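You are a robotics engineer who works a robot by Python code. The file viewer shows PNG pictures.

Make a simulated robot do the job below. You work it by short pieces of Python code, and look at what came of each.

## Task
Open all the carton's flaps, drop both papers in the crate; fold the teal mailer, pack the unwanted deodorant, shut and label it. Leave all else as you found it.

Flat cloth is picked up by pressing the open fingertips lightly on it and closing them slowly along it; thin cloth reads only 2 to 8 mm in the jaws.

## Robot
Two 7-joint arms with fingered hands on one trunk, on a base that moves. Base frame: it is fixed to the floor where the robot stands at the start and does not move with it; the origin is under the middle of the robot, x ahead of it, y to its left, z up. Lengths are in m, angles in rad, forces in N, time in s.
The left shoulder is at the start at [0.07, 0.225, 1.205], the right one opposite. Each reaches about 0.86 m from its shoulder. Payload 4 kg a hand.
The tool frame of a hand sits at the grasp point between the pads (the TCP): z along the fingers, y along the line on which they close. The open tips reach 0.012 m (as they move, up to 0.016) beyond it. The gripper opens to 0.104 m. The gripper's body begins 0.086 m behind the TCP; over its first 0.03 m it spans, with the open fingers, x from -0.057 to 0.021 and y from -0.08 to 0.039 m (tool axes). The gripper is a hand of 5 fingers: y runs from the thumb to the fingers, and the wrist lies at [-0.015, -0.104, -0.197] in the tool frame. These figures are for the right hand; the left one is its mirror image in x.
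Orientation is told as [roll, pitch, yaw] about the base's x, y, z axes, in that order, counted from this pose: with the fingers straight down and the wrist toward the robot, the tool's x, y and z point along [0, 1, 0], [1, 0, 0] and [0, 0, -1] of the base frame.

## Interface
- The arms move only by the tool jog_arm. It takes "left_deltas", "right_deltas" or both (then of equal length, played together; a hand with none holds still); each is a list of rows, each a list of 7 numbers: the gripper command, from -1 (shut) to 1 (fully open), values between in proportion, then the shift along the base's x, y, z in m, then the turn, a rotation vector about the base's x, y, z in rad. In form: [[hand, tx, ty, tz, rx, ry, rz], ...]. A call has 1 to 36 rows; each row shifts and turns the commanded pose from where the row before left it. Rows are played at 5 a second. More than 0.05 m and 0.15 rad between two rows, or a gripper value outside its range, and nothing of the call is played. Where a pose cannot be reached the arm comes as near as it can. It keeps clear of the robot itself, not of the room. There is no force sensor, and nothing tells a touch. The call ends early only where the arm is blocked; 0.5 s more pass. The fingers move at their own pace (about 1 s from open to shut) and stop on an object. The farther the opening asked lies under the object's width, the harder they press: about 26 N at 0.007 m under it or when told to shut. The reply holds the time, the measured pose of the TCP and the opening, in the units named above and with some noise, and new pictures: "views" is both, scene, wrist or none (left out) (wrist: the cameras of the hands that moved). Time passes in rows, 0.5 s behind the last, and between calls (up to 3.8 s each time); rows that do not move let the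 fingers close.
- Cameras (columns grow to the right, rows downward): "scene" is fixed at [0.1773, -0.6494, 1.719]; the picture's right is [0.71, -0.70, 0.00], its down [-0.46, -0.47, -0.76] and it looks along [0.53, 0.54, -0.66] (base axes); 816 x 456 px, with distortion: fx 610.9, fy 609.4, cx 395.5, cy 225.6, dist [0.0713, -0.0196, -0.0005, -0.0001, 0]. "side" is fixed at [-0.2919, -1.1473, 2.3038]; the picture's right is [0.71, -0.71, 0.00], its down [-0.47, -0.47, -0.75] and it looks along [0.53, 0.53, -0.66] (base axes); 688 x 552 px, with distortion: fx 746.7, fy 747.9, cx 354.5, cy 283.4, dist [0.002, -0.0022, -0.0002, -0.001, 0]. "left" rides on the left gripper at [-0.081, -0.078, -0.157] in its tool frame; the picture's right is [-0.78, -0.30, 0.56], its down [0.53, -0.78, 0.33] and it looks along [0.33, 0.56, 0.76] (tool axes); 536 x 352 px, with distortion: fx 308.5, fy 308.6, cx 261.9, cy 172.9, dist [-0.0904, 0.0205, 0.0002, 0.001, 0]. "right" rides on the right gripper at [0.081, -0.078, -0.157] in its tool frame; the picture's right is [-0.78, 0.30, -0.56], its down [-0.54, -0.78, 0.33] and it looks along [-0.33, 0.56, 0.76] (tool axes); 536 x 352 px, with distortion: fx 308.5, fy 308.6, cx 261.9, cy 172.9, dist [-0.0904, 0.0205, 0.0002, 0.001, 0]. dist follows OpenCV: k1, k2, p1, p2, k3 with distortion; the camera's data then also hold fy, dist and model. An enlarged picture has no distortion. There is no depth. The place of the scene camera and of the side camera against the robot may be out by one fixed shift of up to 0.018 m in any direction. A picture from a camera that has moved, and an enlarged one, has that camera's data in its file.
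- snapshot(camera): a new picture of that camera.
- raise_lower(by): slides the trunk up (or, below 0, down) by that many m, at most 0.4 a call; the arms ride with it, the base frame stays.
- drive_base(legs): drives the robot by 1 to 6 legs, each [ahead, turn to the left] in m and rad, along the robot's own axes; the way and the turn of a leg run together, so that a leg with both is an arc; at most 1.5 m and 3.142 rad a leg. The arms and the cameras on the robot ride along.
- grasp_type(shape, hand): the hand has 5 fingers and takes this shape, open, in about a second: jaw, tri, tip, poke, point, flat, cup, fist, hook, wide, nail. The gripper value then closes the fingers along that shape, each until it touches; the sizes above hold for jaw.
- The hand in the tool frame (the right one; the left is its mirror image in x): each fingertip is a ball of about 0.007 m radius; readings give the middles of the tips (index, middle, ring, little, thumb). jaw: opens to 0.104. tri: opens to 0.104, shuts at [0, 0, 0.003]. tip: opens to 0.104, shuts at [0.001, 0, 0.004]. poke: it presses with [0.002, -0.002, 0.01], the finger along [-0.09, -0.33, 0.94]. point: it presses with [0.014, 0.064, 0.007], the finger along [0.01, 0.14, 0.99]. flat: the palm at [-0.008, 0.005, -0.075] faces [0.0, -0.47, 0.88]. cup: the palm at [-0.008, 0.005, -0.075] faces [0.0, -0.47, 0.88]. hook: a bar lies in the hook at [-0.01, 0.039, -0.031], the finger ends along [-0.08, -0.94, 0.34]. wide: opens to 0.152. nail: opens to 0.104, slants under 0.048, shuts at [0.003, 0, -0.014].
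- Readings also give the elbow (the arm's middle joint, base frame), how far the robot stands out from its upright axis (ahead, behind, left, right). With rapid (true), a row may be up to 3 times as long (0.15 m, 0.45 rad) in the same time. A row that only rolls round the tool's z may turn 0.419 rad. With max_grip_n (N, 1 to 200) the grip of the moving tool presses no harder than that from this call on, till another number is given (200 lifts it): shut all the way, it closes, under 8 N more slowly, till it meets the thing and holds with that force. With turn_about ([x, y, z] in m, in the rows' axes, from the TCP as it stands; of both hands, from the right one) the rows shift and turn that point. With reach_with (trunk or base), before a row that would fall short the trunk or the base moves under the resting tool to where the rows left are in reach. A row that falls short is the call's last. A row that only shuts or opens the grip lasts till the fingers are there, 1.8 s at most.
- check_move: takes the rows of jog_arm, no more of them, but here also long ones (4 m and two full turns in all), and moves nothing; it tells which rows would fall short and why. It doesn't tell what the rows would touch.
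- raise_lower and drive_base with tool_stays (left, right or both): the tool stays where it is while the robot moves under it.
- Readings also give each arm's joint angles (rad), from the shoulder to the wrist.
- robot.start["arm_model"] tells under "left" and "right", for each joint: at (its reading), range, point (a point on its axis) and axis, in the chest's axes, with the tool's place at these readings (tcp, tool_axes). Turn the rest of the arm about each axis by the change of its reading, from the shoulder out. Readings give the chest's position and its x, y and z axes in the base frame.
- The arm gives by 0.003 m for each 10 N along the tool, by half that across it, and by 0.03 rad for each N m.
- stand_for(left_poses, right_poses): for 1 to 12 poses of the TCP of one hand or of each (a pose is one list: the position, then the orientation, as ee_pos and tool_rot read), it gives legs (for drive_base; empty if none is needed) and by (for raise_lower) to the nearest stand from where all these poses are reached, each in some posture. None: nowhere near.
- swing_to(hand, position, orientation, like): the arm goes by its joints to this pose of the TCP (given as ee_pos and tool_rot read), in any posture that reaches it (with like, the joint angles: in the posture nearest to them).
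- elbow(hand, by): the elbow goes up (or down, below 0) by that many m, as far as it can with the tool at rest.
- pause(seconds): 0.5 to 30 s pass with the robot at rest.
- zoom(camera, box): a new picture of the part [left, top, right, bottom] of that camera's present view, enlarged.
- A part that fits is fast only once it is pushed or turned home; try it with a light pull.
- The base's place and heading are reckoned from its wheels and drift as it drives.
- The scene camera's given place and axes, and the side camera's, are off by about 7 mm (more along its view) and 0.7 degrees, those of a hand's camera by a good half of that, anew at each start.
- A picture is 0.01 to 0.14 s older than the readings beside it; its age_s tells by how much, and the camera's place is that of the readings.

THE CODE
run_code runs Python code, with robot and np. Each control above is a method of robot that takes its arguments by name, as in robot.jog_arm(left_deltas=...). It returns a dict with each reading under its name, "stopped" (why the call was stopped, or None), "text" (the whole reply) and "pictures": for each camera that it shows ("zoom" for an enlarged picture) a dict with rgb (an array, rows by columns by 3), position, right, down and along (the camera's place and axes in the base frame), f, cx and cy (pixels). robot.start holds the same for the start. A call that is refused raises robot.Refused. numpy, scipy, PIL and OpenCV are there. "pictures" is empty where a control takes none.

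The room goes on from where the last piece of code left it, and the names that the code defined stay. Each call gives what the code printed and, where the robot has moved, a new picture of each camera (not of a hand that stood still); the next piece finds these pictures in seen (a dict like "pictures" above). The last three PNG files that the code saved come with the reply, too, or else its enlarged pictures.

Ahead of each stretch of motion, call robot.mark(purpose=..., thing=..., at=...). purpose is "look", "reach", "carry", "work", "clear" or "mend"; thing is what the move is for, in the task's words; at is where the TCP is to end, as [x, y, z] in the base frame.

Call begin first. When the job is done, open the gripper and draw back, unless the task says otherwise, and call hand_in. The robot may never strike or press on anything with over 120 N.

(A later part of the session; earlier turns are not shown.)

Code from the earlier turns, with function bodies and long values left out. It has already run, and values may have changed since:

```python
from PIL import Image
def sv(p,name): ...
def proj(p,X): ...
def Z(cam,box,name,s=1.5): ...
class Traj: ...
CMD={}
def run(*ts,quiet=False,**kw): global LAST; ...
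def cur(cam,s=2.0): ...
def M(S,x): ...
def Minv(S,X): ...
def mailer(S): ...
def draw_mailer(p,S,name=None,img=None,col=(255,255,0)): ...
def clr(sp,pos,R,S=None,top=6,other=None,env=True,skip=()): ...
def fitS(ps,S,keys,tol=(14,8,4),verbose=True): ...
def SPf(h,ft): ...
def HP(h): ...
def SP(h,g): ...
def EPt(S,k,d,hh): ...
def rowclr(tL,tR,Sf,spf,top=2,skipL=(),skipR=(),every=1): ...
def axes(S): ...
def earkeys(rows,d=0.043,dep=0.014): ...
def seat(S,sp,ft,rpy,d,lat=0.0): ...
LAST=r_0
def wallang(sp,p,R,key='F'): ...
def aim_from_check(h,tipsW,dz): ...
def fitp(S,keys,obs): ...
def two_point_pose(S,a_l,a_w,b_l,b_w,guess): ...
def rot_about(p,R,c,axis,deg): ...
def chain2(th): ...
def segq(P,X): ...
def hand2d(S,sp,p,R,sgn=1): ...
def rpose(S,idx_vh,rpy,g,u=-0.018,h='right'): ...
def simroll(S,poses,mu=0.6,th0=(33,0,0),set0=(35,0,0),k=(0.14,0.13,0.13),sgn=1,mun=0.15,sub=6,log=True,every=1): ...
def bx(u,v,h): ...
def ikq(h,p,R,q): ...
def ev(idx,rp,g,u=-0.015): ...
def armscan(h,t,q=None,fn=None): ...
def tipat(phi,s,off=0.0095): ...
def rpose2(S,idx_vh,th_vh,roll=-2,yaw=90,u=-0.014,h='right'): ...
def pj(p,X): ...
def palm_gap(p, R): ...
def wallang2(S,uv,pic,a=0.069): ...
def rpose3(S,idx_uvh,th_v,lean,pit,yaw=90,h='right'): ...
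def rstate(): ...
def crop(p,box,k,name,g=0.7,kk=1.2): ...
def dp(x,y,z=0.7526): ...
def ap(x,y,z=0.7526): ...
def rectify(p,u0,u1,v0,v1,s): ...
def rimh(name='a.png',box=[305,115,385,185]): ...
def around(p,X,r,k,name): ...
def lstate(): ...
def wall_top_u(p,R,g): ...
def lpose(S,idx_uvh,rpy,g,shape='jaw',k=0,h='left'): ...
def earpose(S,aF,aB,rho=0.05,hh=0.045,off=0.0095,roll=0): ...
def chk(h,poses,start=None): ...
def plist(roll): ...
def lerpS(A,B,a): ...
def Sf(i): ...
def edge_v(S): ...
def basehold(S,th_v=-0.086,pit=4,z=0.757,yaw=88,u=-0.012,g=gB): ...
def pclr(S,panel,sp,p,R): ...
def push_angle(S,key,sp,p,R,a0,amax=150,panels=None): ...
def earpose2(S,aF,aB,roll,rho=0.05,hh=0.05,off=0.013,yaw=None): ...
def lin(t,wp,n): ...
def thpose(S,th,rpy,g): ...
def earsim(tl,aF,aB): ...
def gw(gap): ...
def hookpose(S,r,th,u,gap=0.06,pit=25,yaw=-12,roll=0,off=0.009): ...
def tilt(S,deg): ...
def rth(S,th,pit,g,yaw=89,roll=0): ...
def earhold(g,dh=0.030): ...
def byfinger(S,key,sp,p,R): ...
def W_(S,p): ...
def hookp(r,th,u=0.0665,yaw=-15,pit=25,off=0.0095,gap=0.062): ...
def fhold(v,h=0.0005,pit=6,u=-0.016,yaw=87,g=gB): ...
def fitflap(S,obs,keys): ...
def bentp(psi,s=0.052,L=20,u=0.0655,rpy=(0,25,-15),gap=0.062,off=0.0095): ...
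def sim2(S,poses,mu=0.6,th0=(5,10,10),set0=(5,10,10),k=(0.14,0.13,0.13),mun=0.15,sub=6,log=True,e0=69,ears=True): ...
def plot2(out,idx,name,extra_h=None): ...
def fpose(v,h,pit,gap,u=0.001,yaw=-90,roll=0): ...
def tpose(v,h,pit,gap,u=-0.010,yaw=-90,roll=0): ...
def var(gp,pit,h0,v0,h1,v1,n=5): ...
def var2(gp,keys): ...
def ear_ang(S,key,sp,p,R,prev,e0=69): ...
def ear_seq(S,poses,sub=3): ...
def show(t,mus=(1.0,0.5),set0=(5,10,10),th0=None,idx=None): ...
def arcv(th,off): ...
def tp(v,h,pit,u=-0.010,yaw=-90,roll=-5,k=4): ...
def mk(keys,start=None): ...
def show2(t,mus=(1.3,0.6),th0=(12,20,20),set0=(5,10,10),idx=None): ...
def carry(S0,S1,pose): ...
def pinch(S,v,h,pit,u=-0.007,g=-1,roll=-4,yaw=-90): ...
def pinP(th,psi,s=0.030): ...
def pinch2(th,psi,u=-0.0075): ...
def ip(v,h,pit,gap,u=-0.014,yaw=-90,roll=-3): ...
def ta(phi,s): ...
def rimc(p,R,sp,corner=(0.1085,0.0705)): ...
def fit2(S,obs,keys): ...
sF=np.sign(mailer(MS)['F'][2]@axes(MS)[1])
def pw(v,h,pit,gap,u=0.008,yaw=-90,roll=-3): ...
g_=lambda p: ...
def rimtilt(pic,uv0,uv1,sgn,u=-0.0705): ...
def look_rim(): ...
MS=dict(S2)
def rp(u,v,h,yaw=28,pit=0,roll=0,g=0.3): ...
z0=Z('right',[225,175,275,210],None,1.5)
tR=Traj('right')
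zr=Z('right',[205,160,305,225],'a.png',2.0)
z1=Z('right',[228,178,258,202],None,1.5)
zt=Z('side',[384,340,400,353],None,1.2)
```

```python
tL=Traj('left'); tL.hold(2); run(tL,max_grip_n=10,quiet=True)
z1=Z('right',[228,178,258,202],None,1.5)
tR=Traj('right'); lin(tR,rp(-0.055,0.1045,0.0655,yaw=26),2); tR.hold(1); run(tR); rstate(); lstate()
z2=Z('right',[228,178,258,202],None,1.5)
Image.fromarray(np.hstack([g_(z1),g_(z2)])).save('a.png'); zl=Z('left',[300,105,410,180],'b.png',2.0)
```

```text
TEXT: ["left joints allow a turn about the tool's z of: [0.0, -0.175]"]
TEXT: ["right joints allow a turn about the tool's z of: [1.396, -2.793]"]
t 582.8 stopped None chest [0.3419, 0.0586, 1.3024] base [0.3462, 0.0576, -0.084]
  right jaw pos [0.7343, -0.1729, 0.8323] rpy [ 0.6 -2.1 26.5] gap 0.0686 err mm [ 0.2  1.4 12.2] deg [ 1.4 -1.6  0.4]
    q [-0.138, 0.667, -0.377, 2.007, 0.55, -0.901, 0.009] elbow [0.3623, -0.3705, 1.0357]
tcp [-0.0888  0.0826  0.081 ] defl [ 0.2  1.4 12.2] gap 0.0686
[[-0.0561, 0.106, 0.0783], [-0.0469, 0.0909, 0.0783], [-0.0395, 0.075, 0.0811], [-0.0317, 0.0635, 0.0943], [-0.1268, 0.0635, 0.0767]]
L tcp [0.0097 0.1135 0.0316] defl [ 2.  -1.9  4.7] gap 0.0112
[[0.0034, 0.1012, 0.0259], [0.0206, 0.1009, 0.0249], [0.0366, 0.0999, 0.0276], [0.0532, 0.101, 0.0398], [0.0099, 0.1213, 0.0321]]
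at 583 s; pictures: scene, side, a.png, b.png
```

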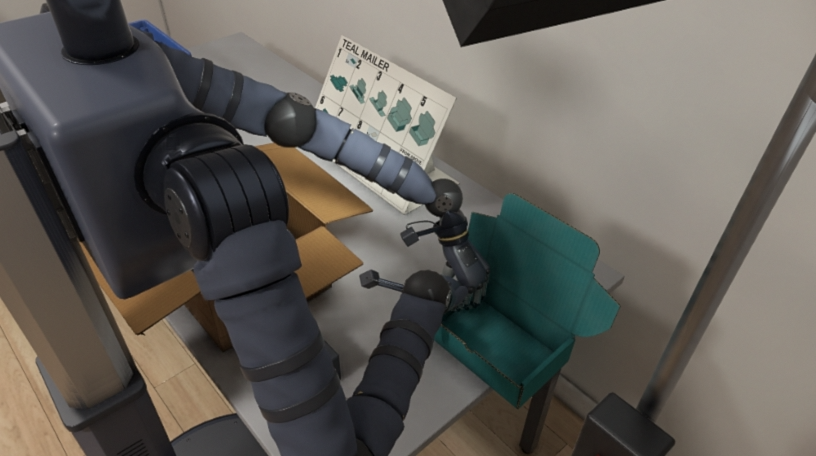

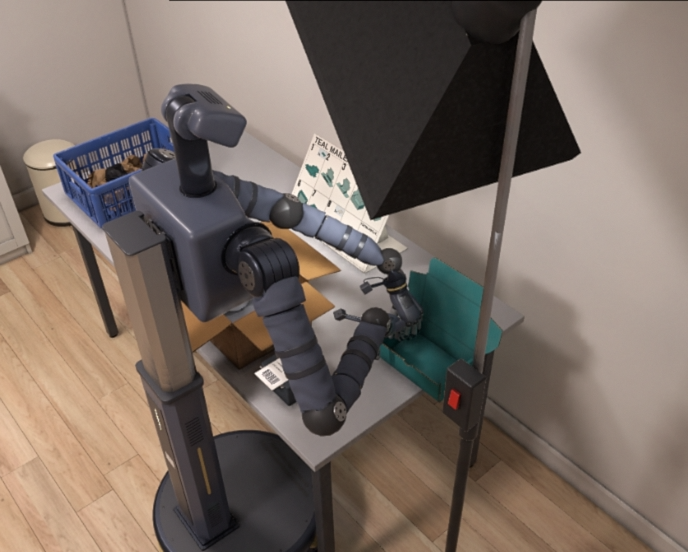

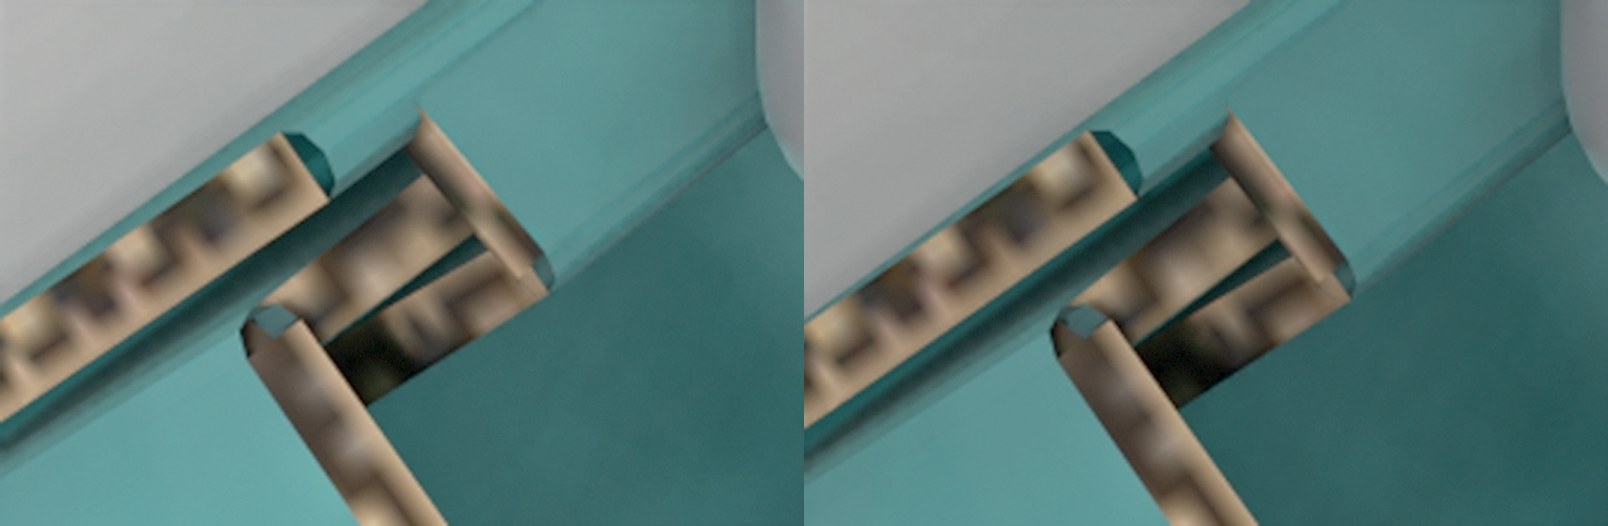

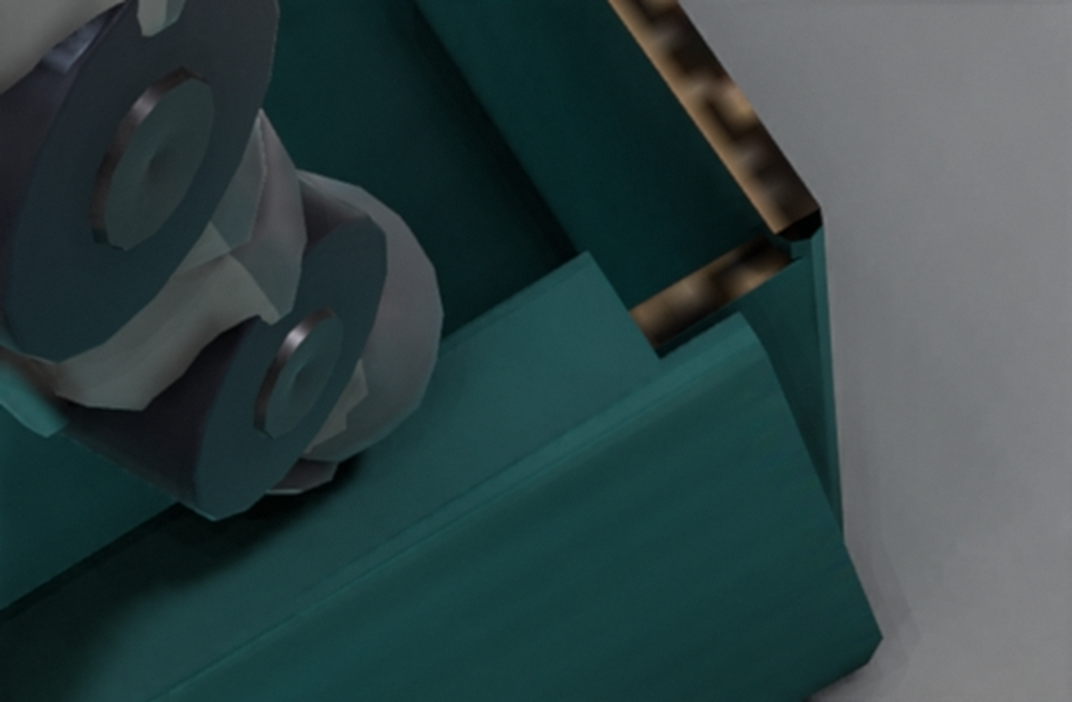

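```python
print(rimtilt(z1,(421,104),(546,257),1), rimtilt(z2,(1228-804,107),(1348-804,262),1))
tR=Traj('right'); tR.via([rp(-0.056,0.1045,0.085,yaw=26),rp(-0.064,0.100,0.102,yaw=26)],n=3)
robot.mark(purpose='clear',thing='teal mailer left wall',at=[float(x) for x in tR.p[-1]])
run(tR); rstate(); lstate()
pr=cur('right',2.0); c0=np.array(proj(pr,M(MS,np.array([-0.068,0.110,0.069])))).ravel()[:2]/2; print(c0)
z1=Z('right',[int(c0[0]-16),int(c0[1]-12),int(c0[0]+14),int(c0[1]+12)],None,1.5); Image.fromarray(g_(z1)).save('a.png')
```

```text
(array([6.16, 0.67]), 6.2) (array([6.11, 0.34]), 3.2)
TEXT: ["right joints allow a turn about the tool's z of: [1.571, -3.665]"]
t 583.9 stopped None chest [0.3456, 0.0589, 1.3018] base [0.3462, 0.0576, -0.084]
  right jaw pos [0.7241, -0.1782, 0.8578] rpy [ 0.3  0.  26.3] gap 0.0694 err mm [-1.   0.6  1.2] deg [0.3 0.2 0.2]
    q [-0.147, 0.712, -0.346, 2.108, 0.565, -1.004, 0.058] elbow [0.3591, -0.3815, 1.0446]
tcp [-0.099   0.0773  0.1065] defl [-1.   0.6  1.2] gap 0.0694
[[-0.065, 0.1009, 0.1024], [-0.0572, 0.0854, 0.1023], [-0.0498, 0.0696, 0.1052], [-0.0415, 0.0583, 0.1184], [-0.1372, 0.0583, 0.1037]]
L tcp [0.0091 0.1138 0.0316] defl [ 1.4 -1.6  4.7] gap 0.0115
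[[0.0028, 0.1015, 0.0259], [0.0199, 0.1012, 0.0249], [0.036, 0.1002, 0.0275], [0.0516, 0.1004, 0.0403], [0.0093, 0.1216, 0.0321]]
[233.8955 181.9677]
at 584 s; pictures: scene, right, side, a.png
```

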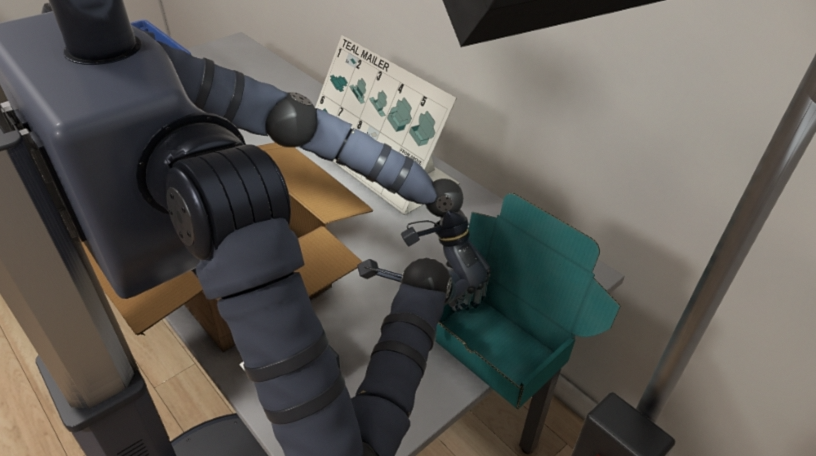

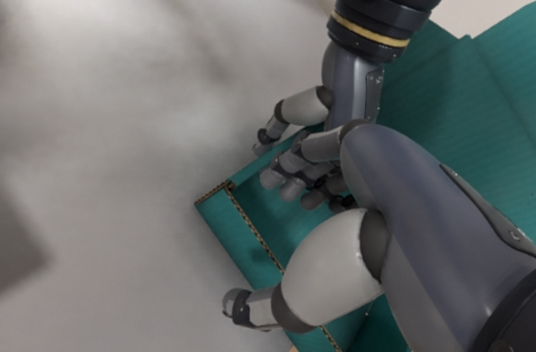

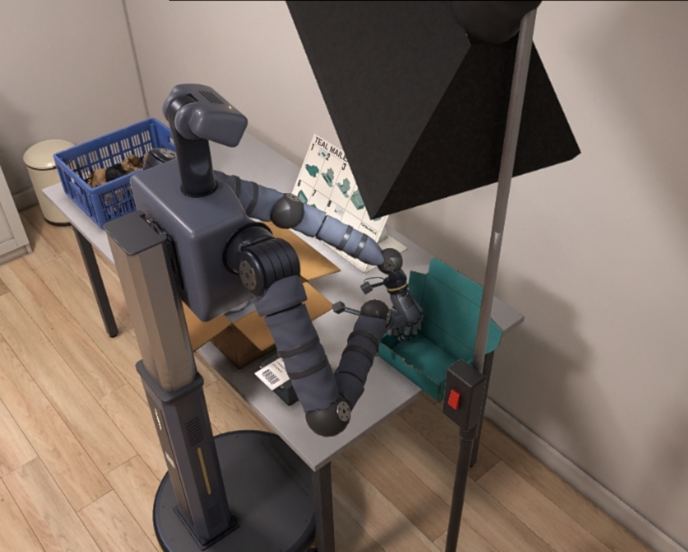

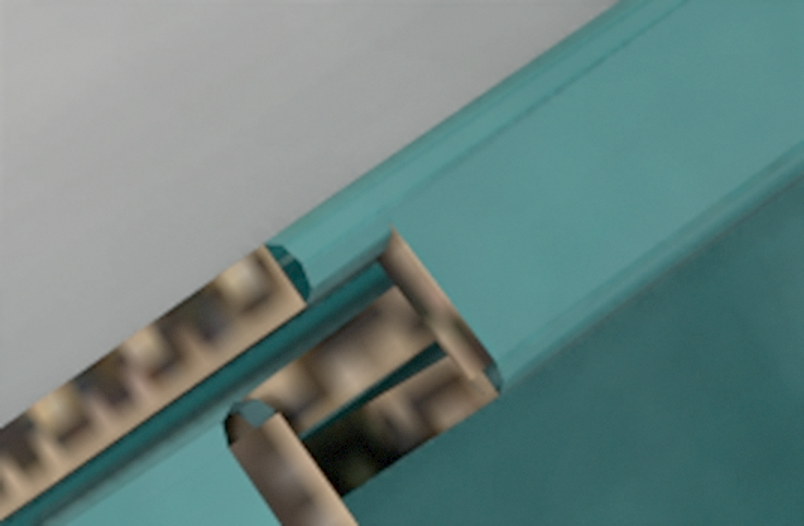

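```python
print(rimtilt(z1,(392,225),(494,362),1))
zb=Z('scene',[430,180,640,420],None,1.5); sv(zb,'a.png'); zd=Z('side',[370,245,510,410],None,1.5)
S2=fitS([zb,zd],{**MS,'cy':-0.2585,'cx':0.825,'L1':86,'L2':94},['cx','cy','yaw','B','wR'],tol=(8,4)); draw_mailer(zb,S2,'b.png'); draw_mailer(zd,S2,'c.png')
```

```text
(array([6.01, 0.27]), 2.6)
{'cx': 0.8247, 'cy': -0.2581, 'yaw': -0.4639, 'B': 84.1651, 'wR': 0.4189} inliers 183 of 340
at 584 s; pictures: a.png, b.png, c.png
```

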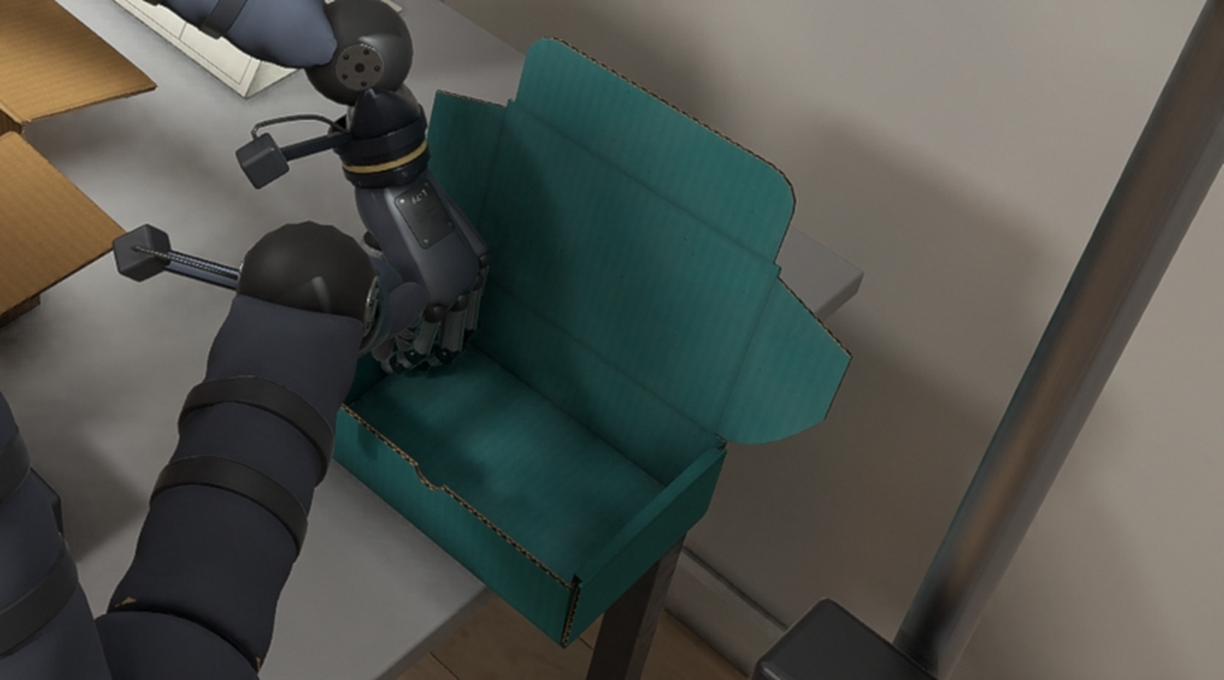

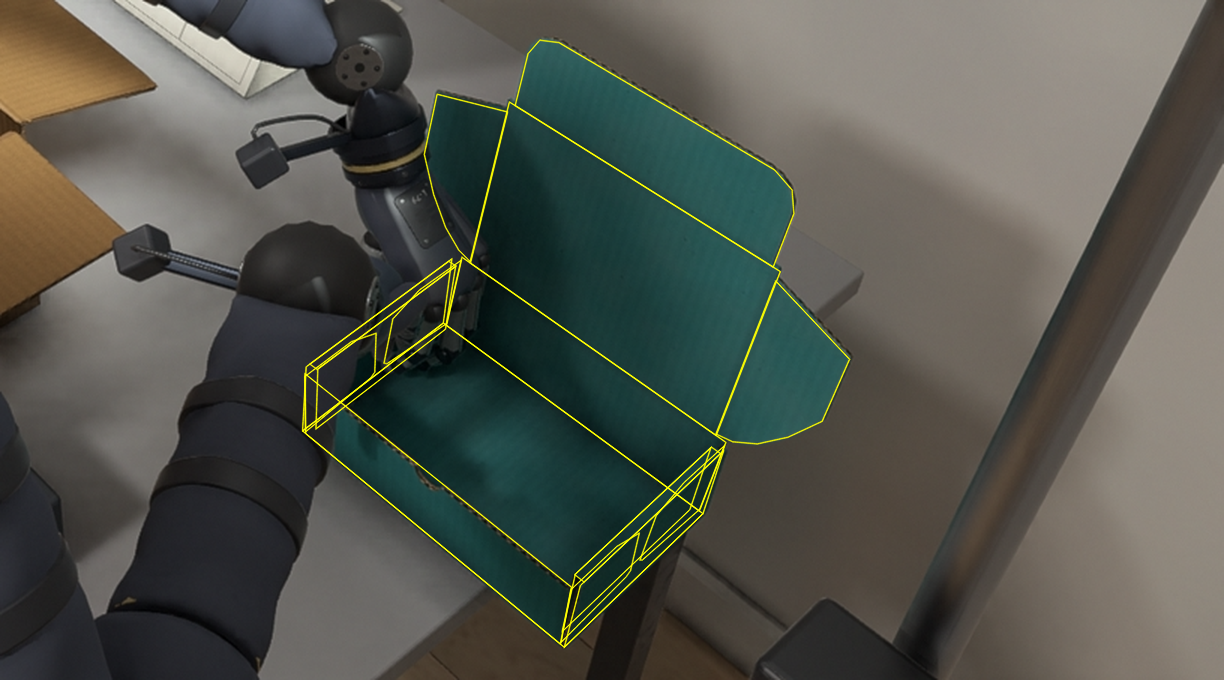

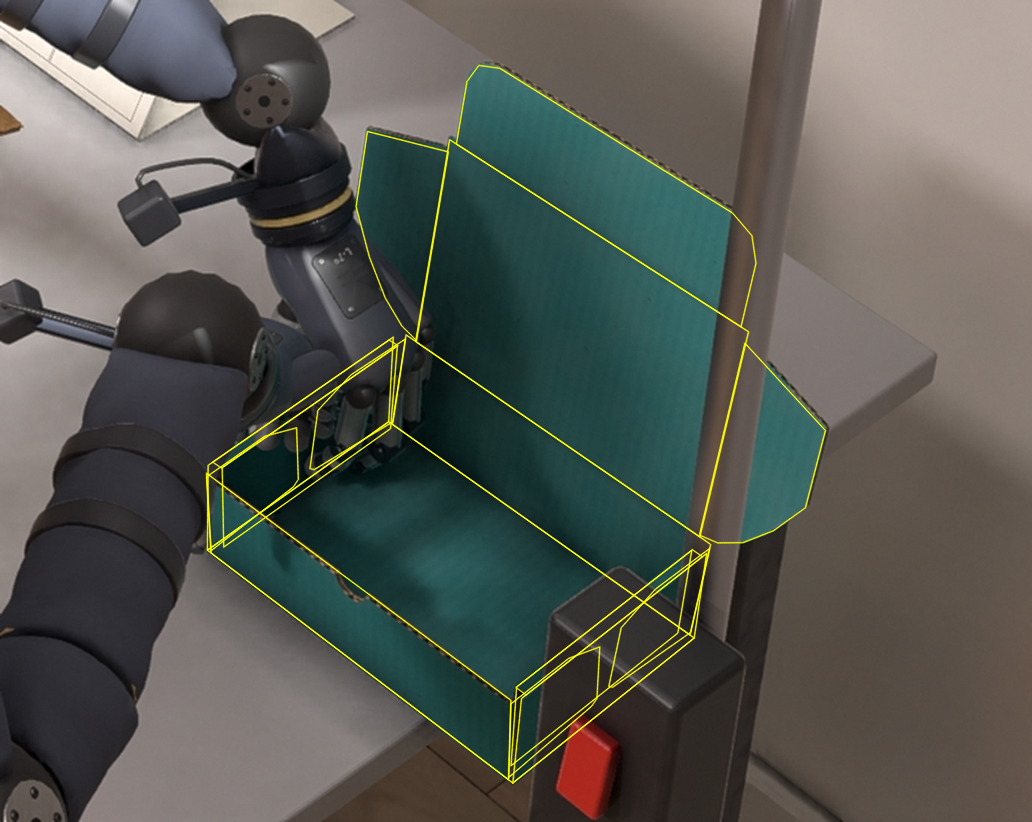

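```python
MS=dict(S2); MS['wR']=0
SF={**MS,'cx':0.826,'cy':-0.190,'yaw':0.0}
def wpt(S,key,w,d,l,off=0.009):
    T={**S,key:w}; o,A,B,poly=mailer(T)[key]; return Minv(S,EPt(T,key,d,l)-off*np.cross(A,B))
def wposeR(S,w,yaw,pit=0,d=0.044,l=0.075,off=0.009,g=0.25,roll=0): return lpose(S,wpt(S,'wR',w,d,l,off),(roll,pit,yaw),g,'jaw',k=0,h='right')
tL=Traj('left'); p,R,g=CMD['left']; p1=p+np.array([0,0,0.004]); tL.hold(1); tL.via([carry(MS,SF,(p1,R,g))],n=6)
othF=(SPf('left',np.array(LAST['left_fingertips'])),tL.p[-1],tL.R[-1])
print('L end',clr(*othF,None,top=2,skip=('table',)),armscan('left',tL)[0][-1])
for w,yaw,d in ((0,0,0.040),(20,-10,0.042),(45,-22,0.044),(70,-32,0.044),(90,-40,0.044),(105,-45,0.044)):
    p,R,g=wposeR(SF,w,yaw,d=d); print(w,np.round(wpt(SF,'wR',w,d,0.075),3),clr(SP('right',g),p,R,{**SF,'wR':w},top=6,other=othF))
t=Traj('right'); t.via([wposeR(SF,0,0)]); t.via([wposeR(SF,105,-45)]); print(armscan('right',t)[0]); print(robot.check_move(right_deltas=t.rows())['text'][:200])
```

```text
L end  87
0 [ 0.099 -0.144  0.141] -3.4 wR idx1- | 1.0 wR idx3- | 1.1 wR mid3- | 1.7 wR idx2- | 2.3 wR mid1- | 5.6 wR mid2-
20 [ 0.084 -0.147  0.143] -3.3 wR idx1- | 1.0 wR idx3- | 1.4 wR idx2- | 4.1 wR mid3- | 5.0 wR mid1- | 8.5 wR mid2-
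45 [ 0.065 -0.142  0.145] -2.4 wR idx1- | 1.0 wR idx3- | 1.4 wR idx2- | 7.8 wR mid3- | 8.8 wR mid1- | 11.0 wR idxN-
70 [ 0.052 -0.128  0.147] -1.4 wR idx1- | 1.0 wR idx3- | 1.6 wR idx2- | 9.5 wR idxN- | 11.5 wR mid3- | 12.7 wR mid1-
90 [ 0.046 -0.113  0.147] -0.6 wR idx1- | 1.0 wR idx3- | 1.7 wR idx2- | 8.0 wR idxN- | 14.0 wR mid3- | 15.4 wR mid1-
105 [ 0.045 -0.102  0.147] -0.2 wR idx1- | 1.0 wR idx3- | 1.6 wR idx2- | 6.8 wR idxN- | 15.7 wR mid3- | 17.2 wR mid1-
[180, 174, 163, 152, 143, 136, 130, 126, 125, 132, 145, 159, 174, 190, 207, 223, 230]
every row is in reach
right fingertips at the last pose, as now bent (base frame): [[0.871, -0.294, 0.9], [0.859, -0.306, 0.9], [0.848, -0.318, 0.903], [0.839, -0.329, 0.917], [0.808, -0.239, 0.901]]
at 584 s; pictures: scene, side
```

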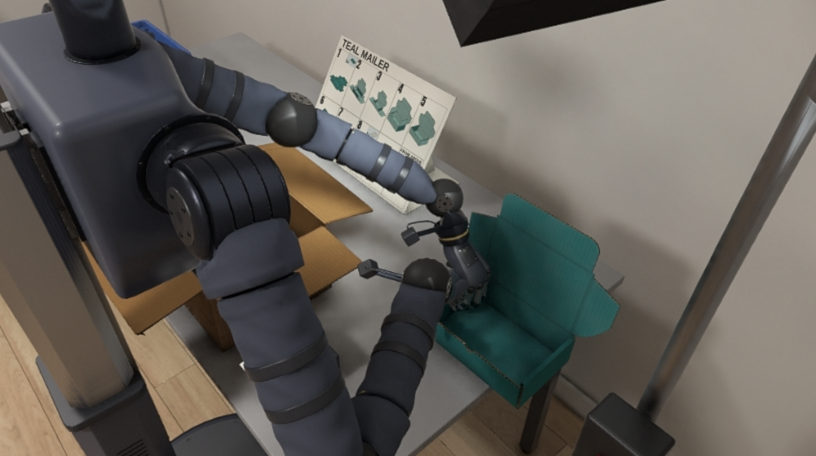

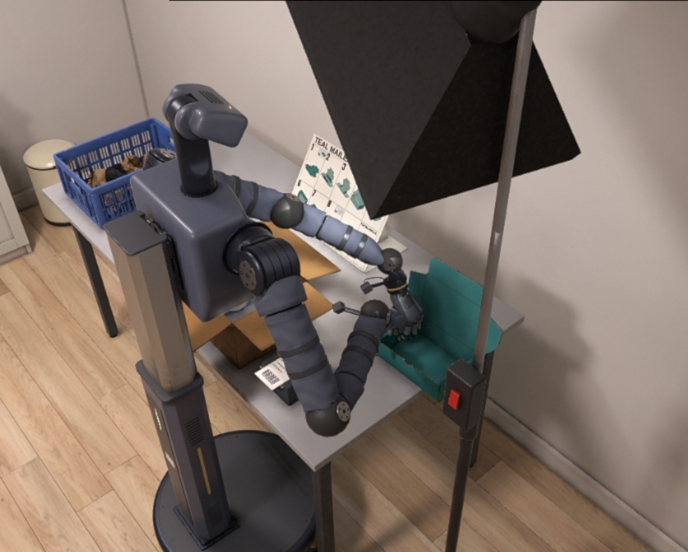

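```python
def rpS(S,u,v,h,yaw,pit=0,roll=0,g=0.25): return lpose(S,(u,v,h),(roll,pit,yaw),g,'jaw',k=0,h='right')
tR=Traj('right'); tR.via([rpS(SF,-0.050,-0.02,0.135,20,2),rpS(SF,0.02,-0.125,0.205,8,6),rpS(SF,0.105,-0.150,0.215,0,8),rpS(SF,0.116,-0.148,0.180,0,8)],v=0.042,smooth=0.02)
tL=Traj('left'); p,R,g=CMD['left']; tL.hold(1); tL.add(p+np.array([0,0.003,0.004]),R,g); tL.via([carry(MS,SF,(p+np.array([0,0,0.004]),R,g))],n=6)
tL.hold(len(tR)-len(tL)); ftl=np.array(LAST['left_fingertips'])
def Sat(i):
    j=min(i,len(tL.p)-1); f=np.clip((tL.p[j][1]-tL.p[0][1])/(tL.p[-1][1]-tL.p[0][1]),0,1); return {**MS,**{k:MS[k]+f*(SF[k]-MS[k]) for k in ('cx','cy','yaw')}}
rowclr(tL,tR,Sat,{'left':lambda g:SPf('left',ftl),'right':lambda g:SP('right',g)},top=1,skipL=tuple(mailer(MS))+('table',),skipR=('table',))
for w,yaw,d in ((0,0,0.040),(45,-22,0.044),(105,-45,0.044)):
    p,R,g=wposeR(SF,w,yaw,pit=8,d=d); print(w,clr(SP('right',g),p,R,{**SF,'wR':w},top=3,other=othF,skip=('wR',)),'||',clr(SP('right',g),p,R,{**SF,'wR':w},top=3))
print(armscan('right',tR)[0]); print(robot.check_move(left_deltas=tL.rows(),right_deltas=tR.rows())['text'][:40])
```

```text
0  L 23.6 other palm+ || R 23.6 other ring2+
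1  L 29.3 other palm+ || R 29.3 other mid2+
2  L  || R 
3  L  || R 
4  L  || R 
5  L  || R 
6  L  || R 36.6 tuck idx1+
7  L  || R 12.7 wR idxN+
8  L  || R 10.4 wR idx3-
9  L  || R 13.5 wR idx3-
0 21.3 lid palm- | 24.0 tuck palm- | 24.2 lid idx1- || 1.0 wR idx3- | 1.0 wR mid3- | 2.8 wR idx1-
45 31.6 lid palm+ | 31.8 lid idx1+ | 32.6 lid idx2+ || 1.0 wR idx3- | 3.1 wR idx1- | 4.9 wR idx2-
105 28.0 lid idx1+ | 28.7 lid idx2+ | 32.2 lid idx3+ || 1.0 wR idx3- | 2.4 wR idx1- | 2.7 wR idx2-
[180, 170, 152, 133, 115, 101, 95, 99, 110, 115]
every row is in reach
left fingertips at
at 584 s; pictures: scene, side
```

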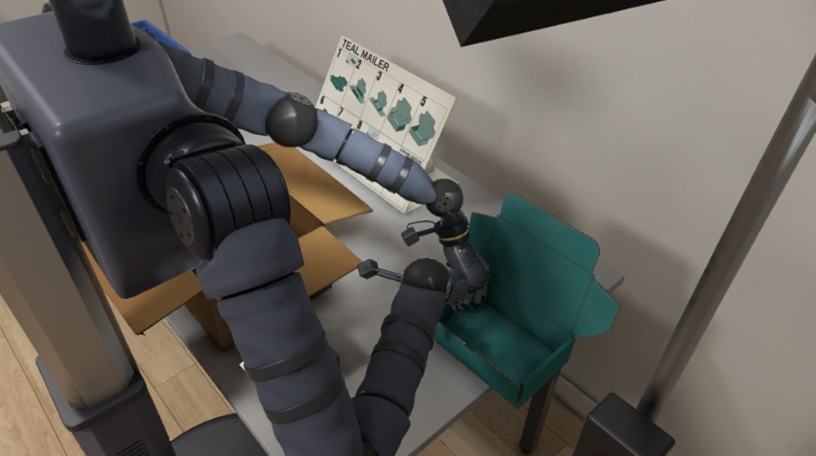

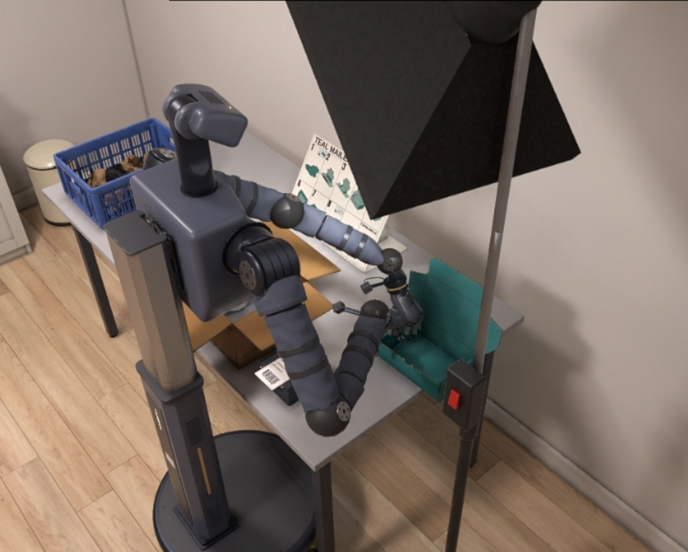

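```python
tR=Traj('right'); tR.via([rpS(SF,-0.050,-0.02,0.135,20,2),rpS(SF,0.02,-0.128,0.210,8,6),rpS(SF,0.100,-0.152,0.222,0,8),rpS(SF,0.118,-0.149,0.198,0,8)],n=10,smooth=0.02)
robot.mark(purpose='carry',thing='teal mailer, fully onto the table',at=[float(x) for x in tL.p[-1]])
run(tL,tR,max_grip_n=15); MS=dict(SF); lstate(); rstate()
zb=Z('scene',[380,160,620,400],None,1.5); zd=Z('side',[350,235,510,400],None,1.5)
S2=fitS([zb,zd],MS,['cx','cy','yaw','B'],tol=(8,4)); draw_mailer(zb,S2,'b.png'); draw_mailer(zd,S2,'c.png'); pr=cur('right',2.0); draw_mailer(pr,S2,'a.png')
```

```text
TEXT: ["left joints allow a turn about the tool's z of: [0.349, -0.175]", "right joints allow a turn about the tool's z of: [2.443, -1.571]"]
t 586.3 stopped None chest [0.345, 0.057, 1.3011] base [0.3462, 0.0576, -0.084]
  left wide pos [0.831, -0.0729, 0.783] rpy [ -2.5  10.4 -89.5] gap 0.0093 err mm [-0.2 -1.1  0.8] deg [-0.6 -0.5 -0.2]
    q [1.004, 0.012, -1.655, 0.911, -1.658, 0.792, 2.501] elbow [0.7088, 0.2378, 1.1224]
  right jaw pos [0.9032, -0.3484, 0.9603] rpy [ 0.3  8.1 -0.1] gap 0.066 err mm [-2.2 -3.4  2.2] deg [ 0.3  0.1 -0.1]
    q [0.548, 0.705, -0.33, 1.534, 0.735, -1.367, 0.148] elbow [0.5276, -0.3921, 1.0947]
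L tcp [0.005  0.1171 0.0317] defl [-0.2 -1.1  0.8] gap 0.0093
[[-0.0021, 0.1043, 0.0261], [0.0176, 0.1045, 0.0233], [0.0318, 0.1049, 0.0288], [0.0476, 0.1061, 0.0417], [0.0043, 0.1243, 0.0314]]
tcp [ 0.0772 -0.1584  0.209 ] defl [-2.2 -3.4  2.2] gap 0.066
[[0.1163, -0.1521, 0.1991], [0.1155, -0.1692, 0.1997], [0.1163, -0.1863, 0.2021], [0.1202, -0.2002, 0.2161], [0.0373, -0.1587, 0.2111]]
{'cx': 0.8586, 'cy': -0.1897, 'yaw': 1.877, 'B': 91.7868} inliers 82 of 321
at 586 s; pictures: scene, right, left, side, b.png, c.png, a.png
```

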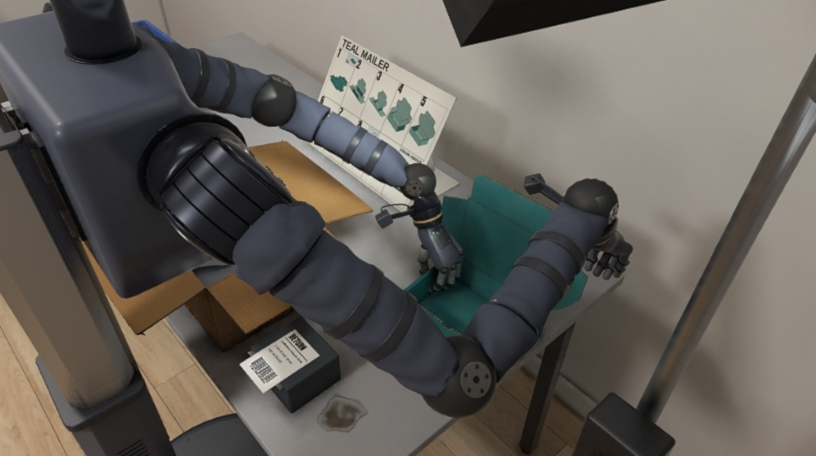

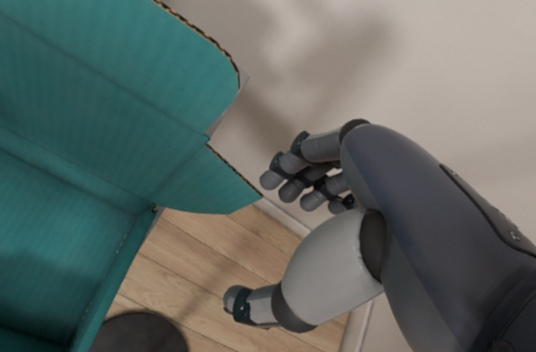

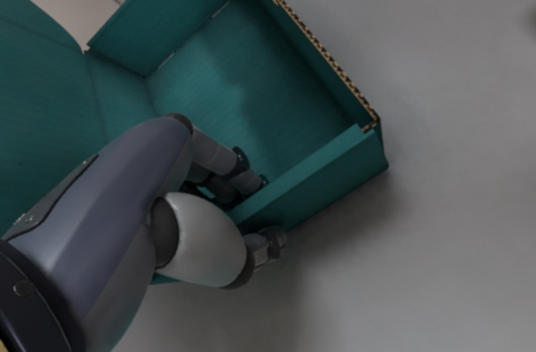

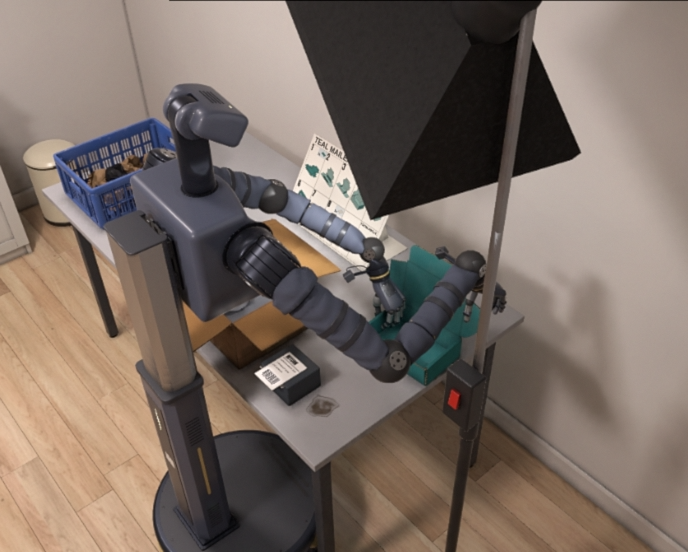

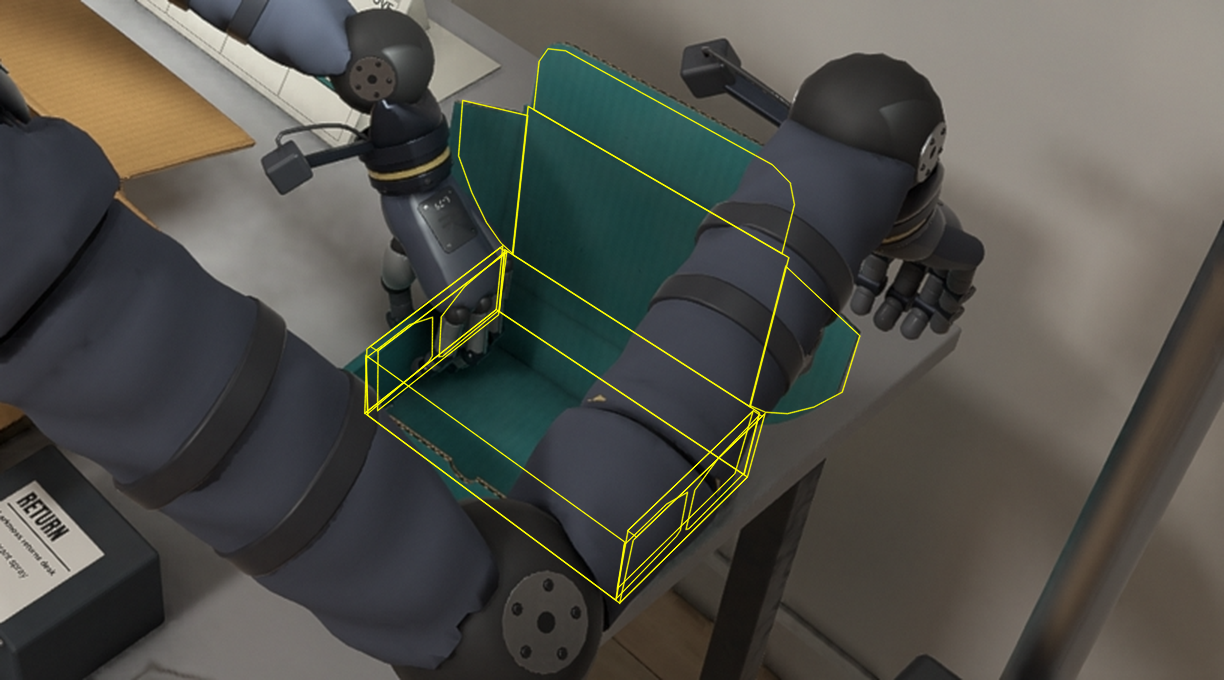

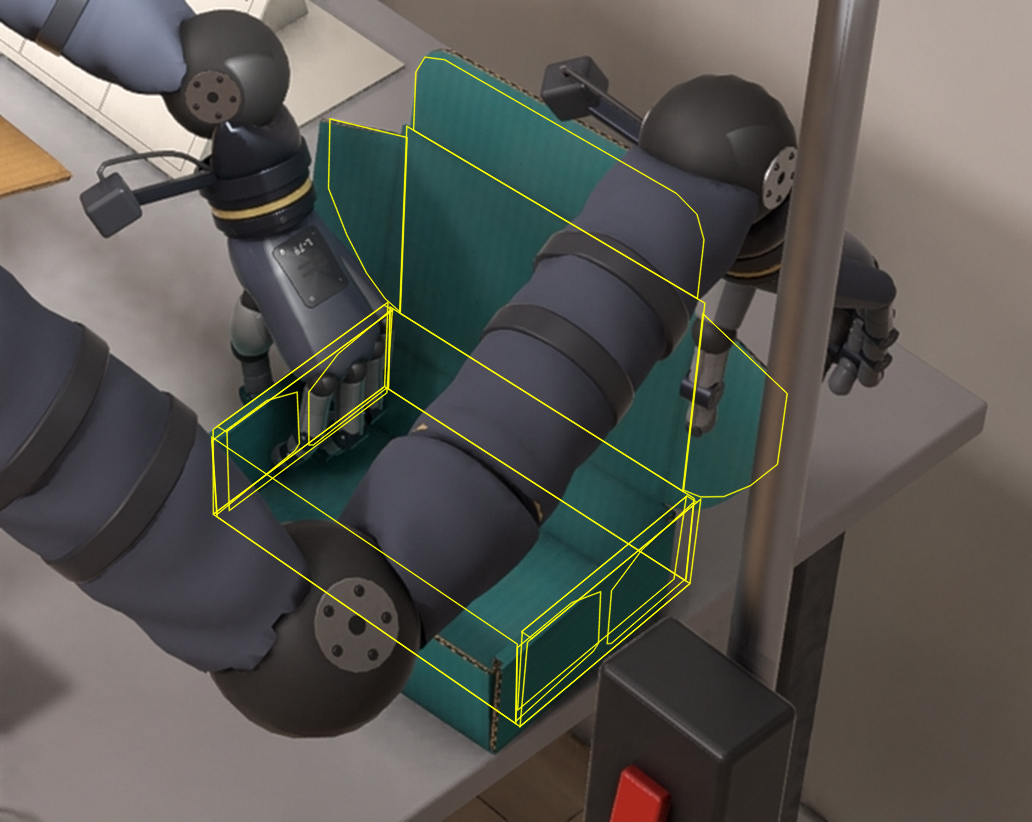

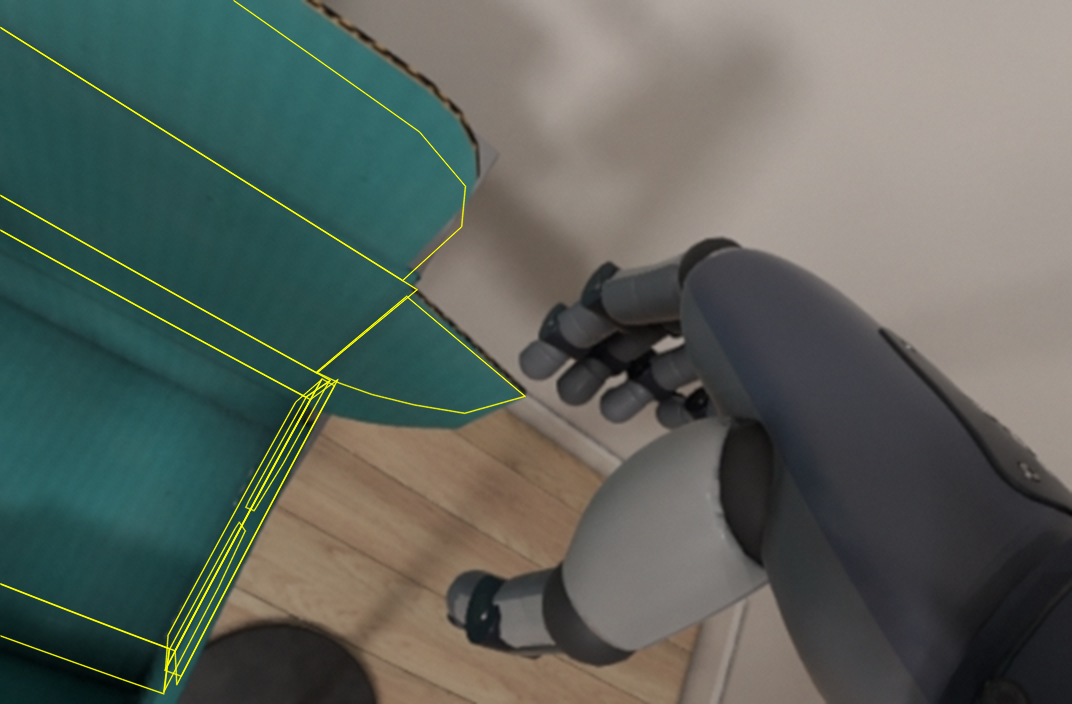

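```python
pl=cur('left',2.0)
obs=[(zb,(860,335),'wR',0.058,0.115),(zb,(844,395),'wR',0.058,0.062),(zb,(458,100),'wL',0.058,0.115),(zd,(493,752),'F',0,-0.1125*sF),(zd,(497,668),'F',0.068,-0.1125*sF),(zd,(323,122),'wL',0.058,0.115),
(pr,(526,395),'wR',0.058,0.115),(pr,(458,428),'wR',0.058,0.062),(pr,(418,288),'wR',0,0.135),(pl,(777,333),'L',0,0.074),(pl,(757,240),'F',0.068,0.1125*sF)]
S2=fit2(MS,obs,['cx','cy','yaw','B','F']); MS=dict(S2); draw_mailer(pr,S2,'a.png'); draw_mailer(pl,S2,'b.png'); draw_mailer(zd,S2,'c.png')
```

```text
{'cx': 0.8309, 'cy': -0.1929, 'yaw': 2.9557, 'B': 83.3259, 'F': 86.0499} [ 1.  0. -7.  3.  1.  4. -3.  1. -6.  5.  2.  2. -0. -3.  1. -3. -7. -0. -3. -2. -5. -2.]
at 586 s; pictures: a.png, b.png, c.png
```

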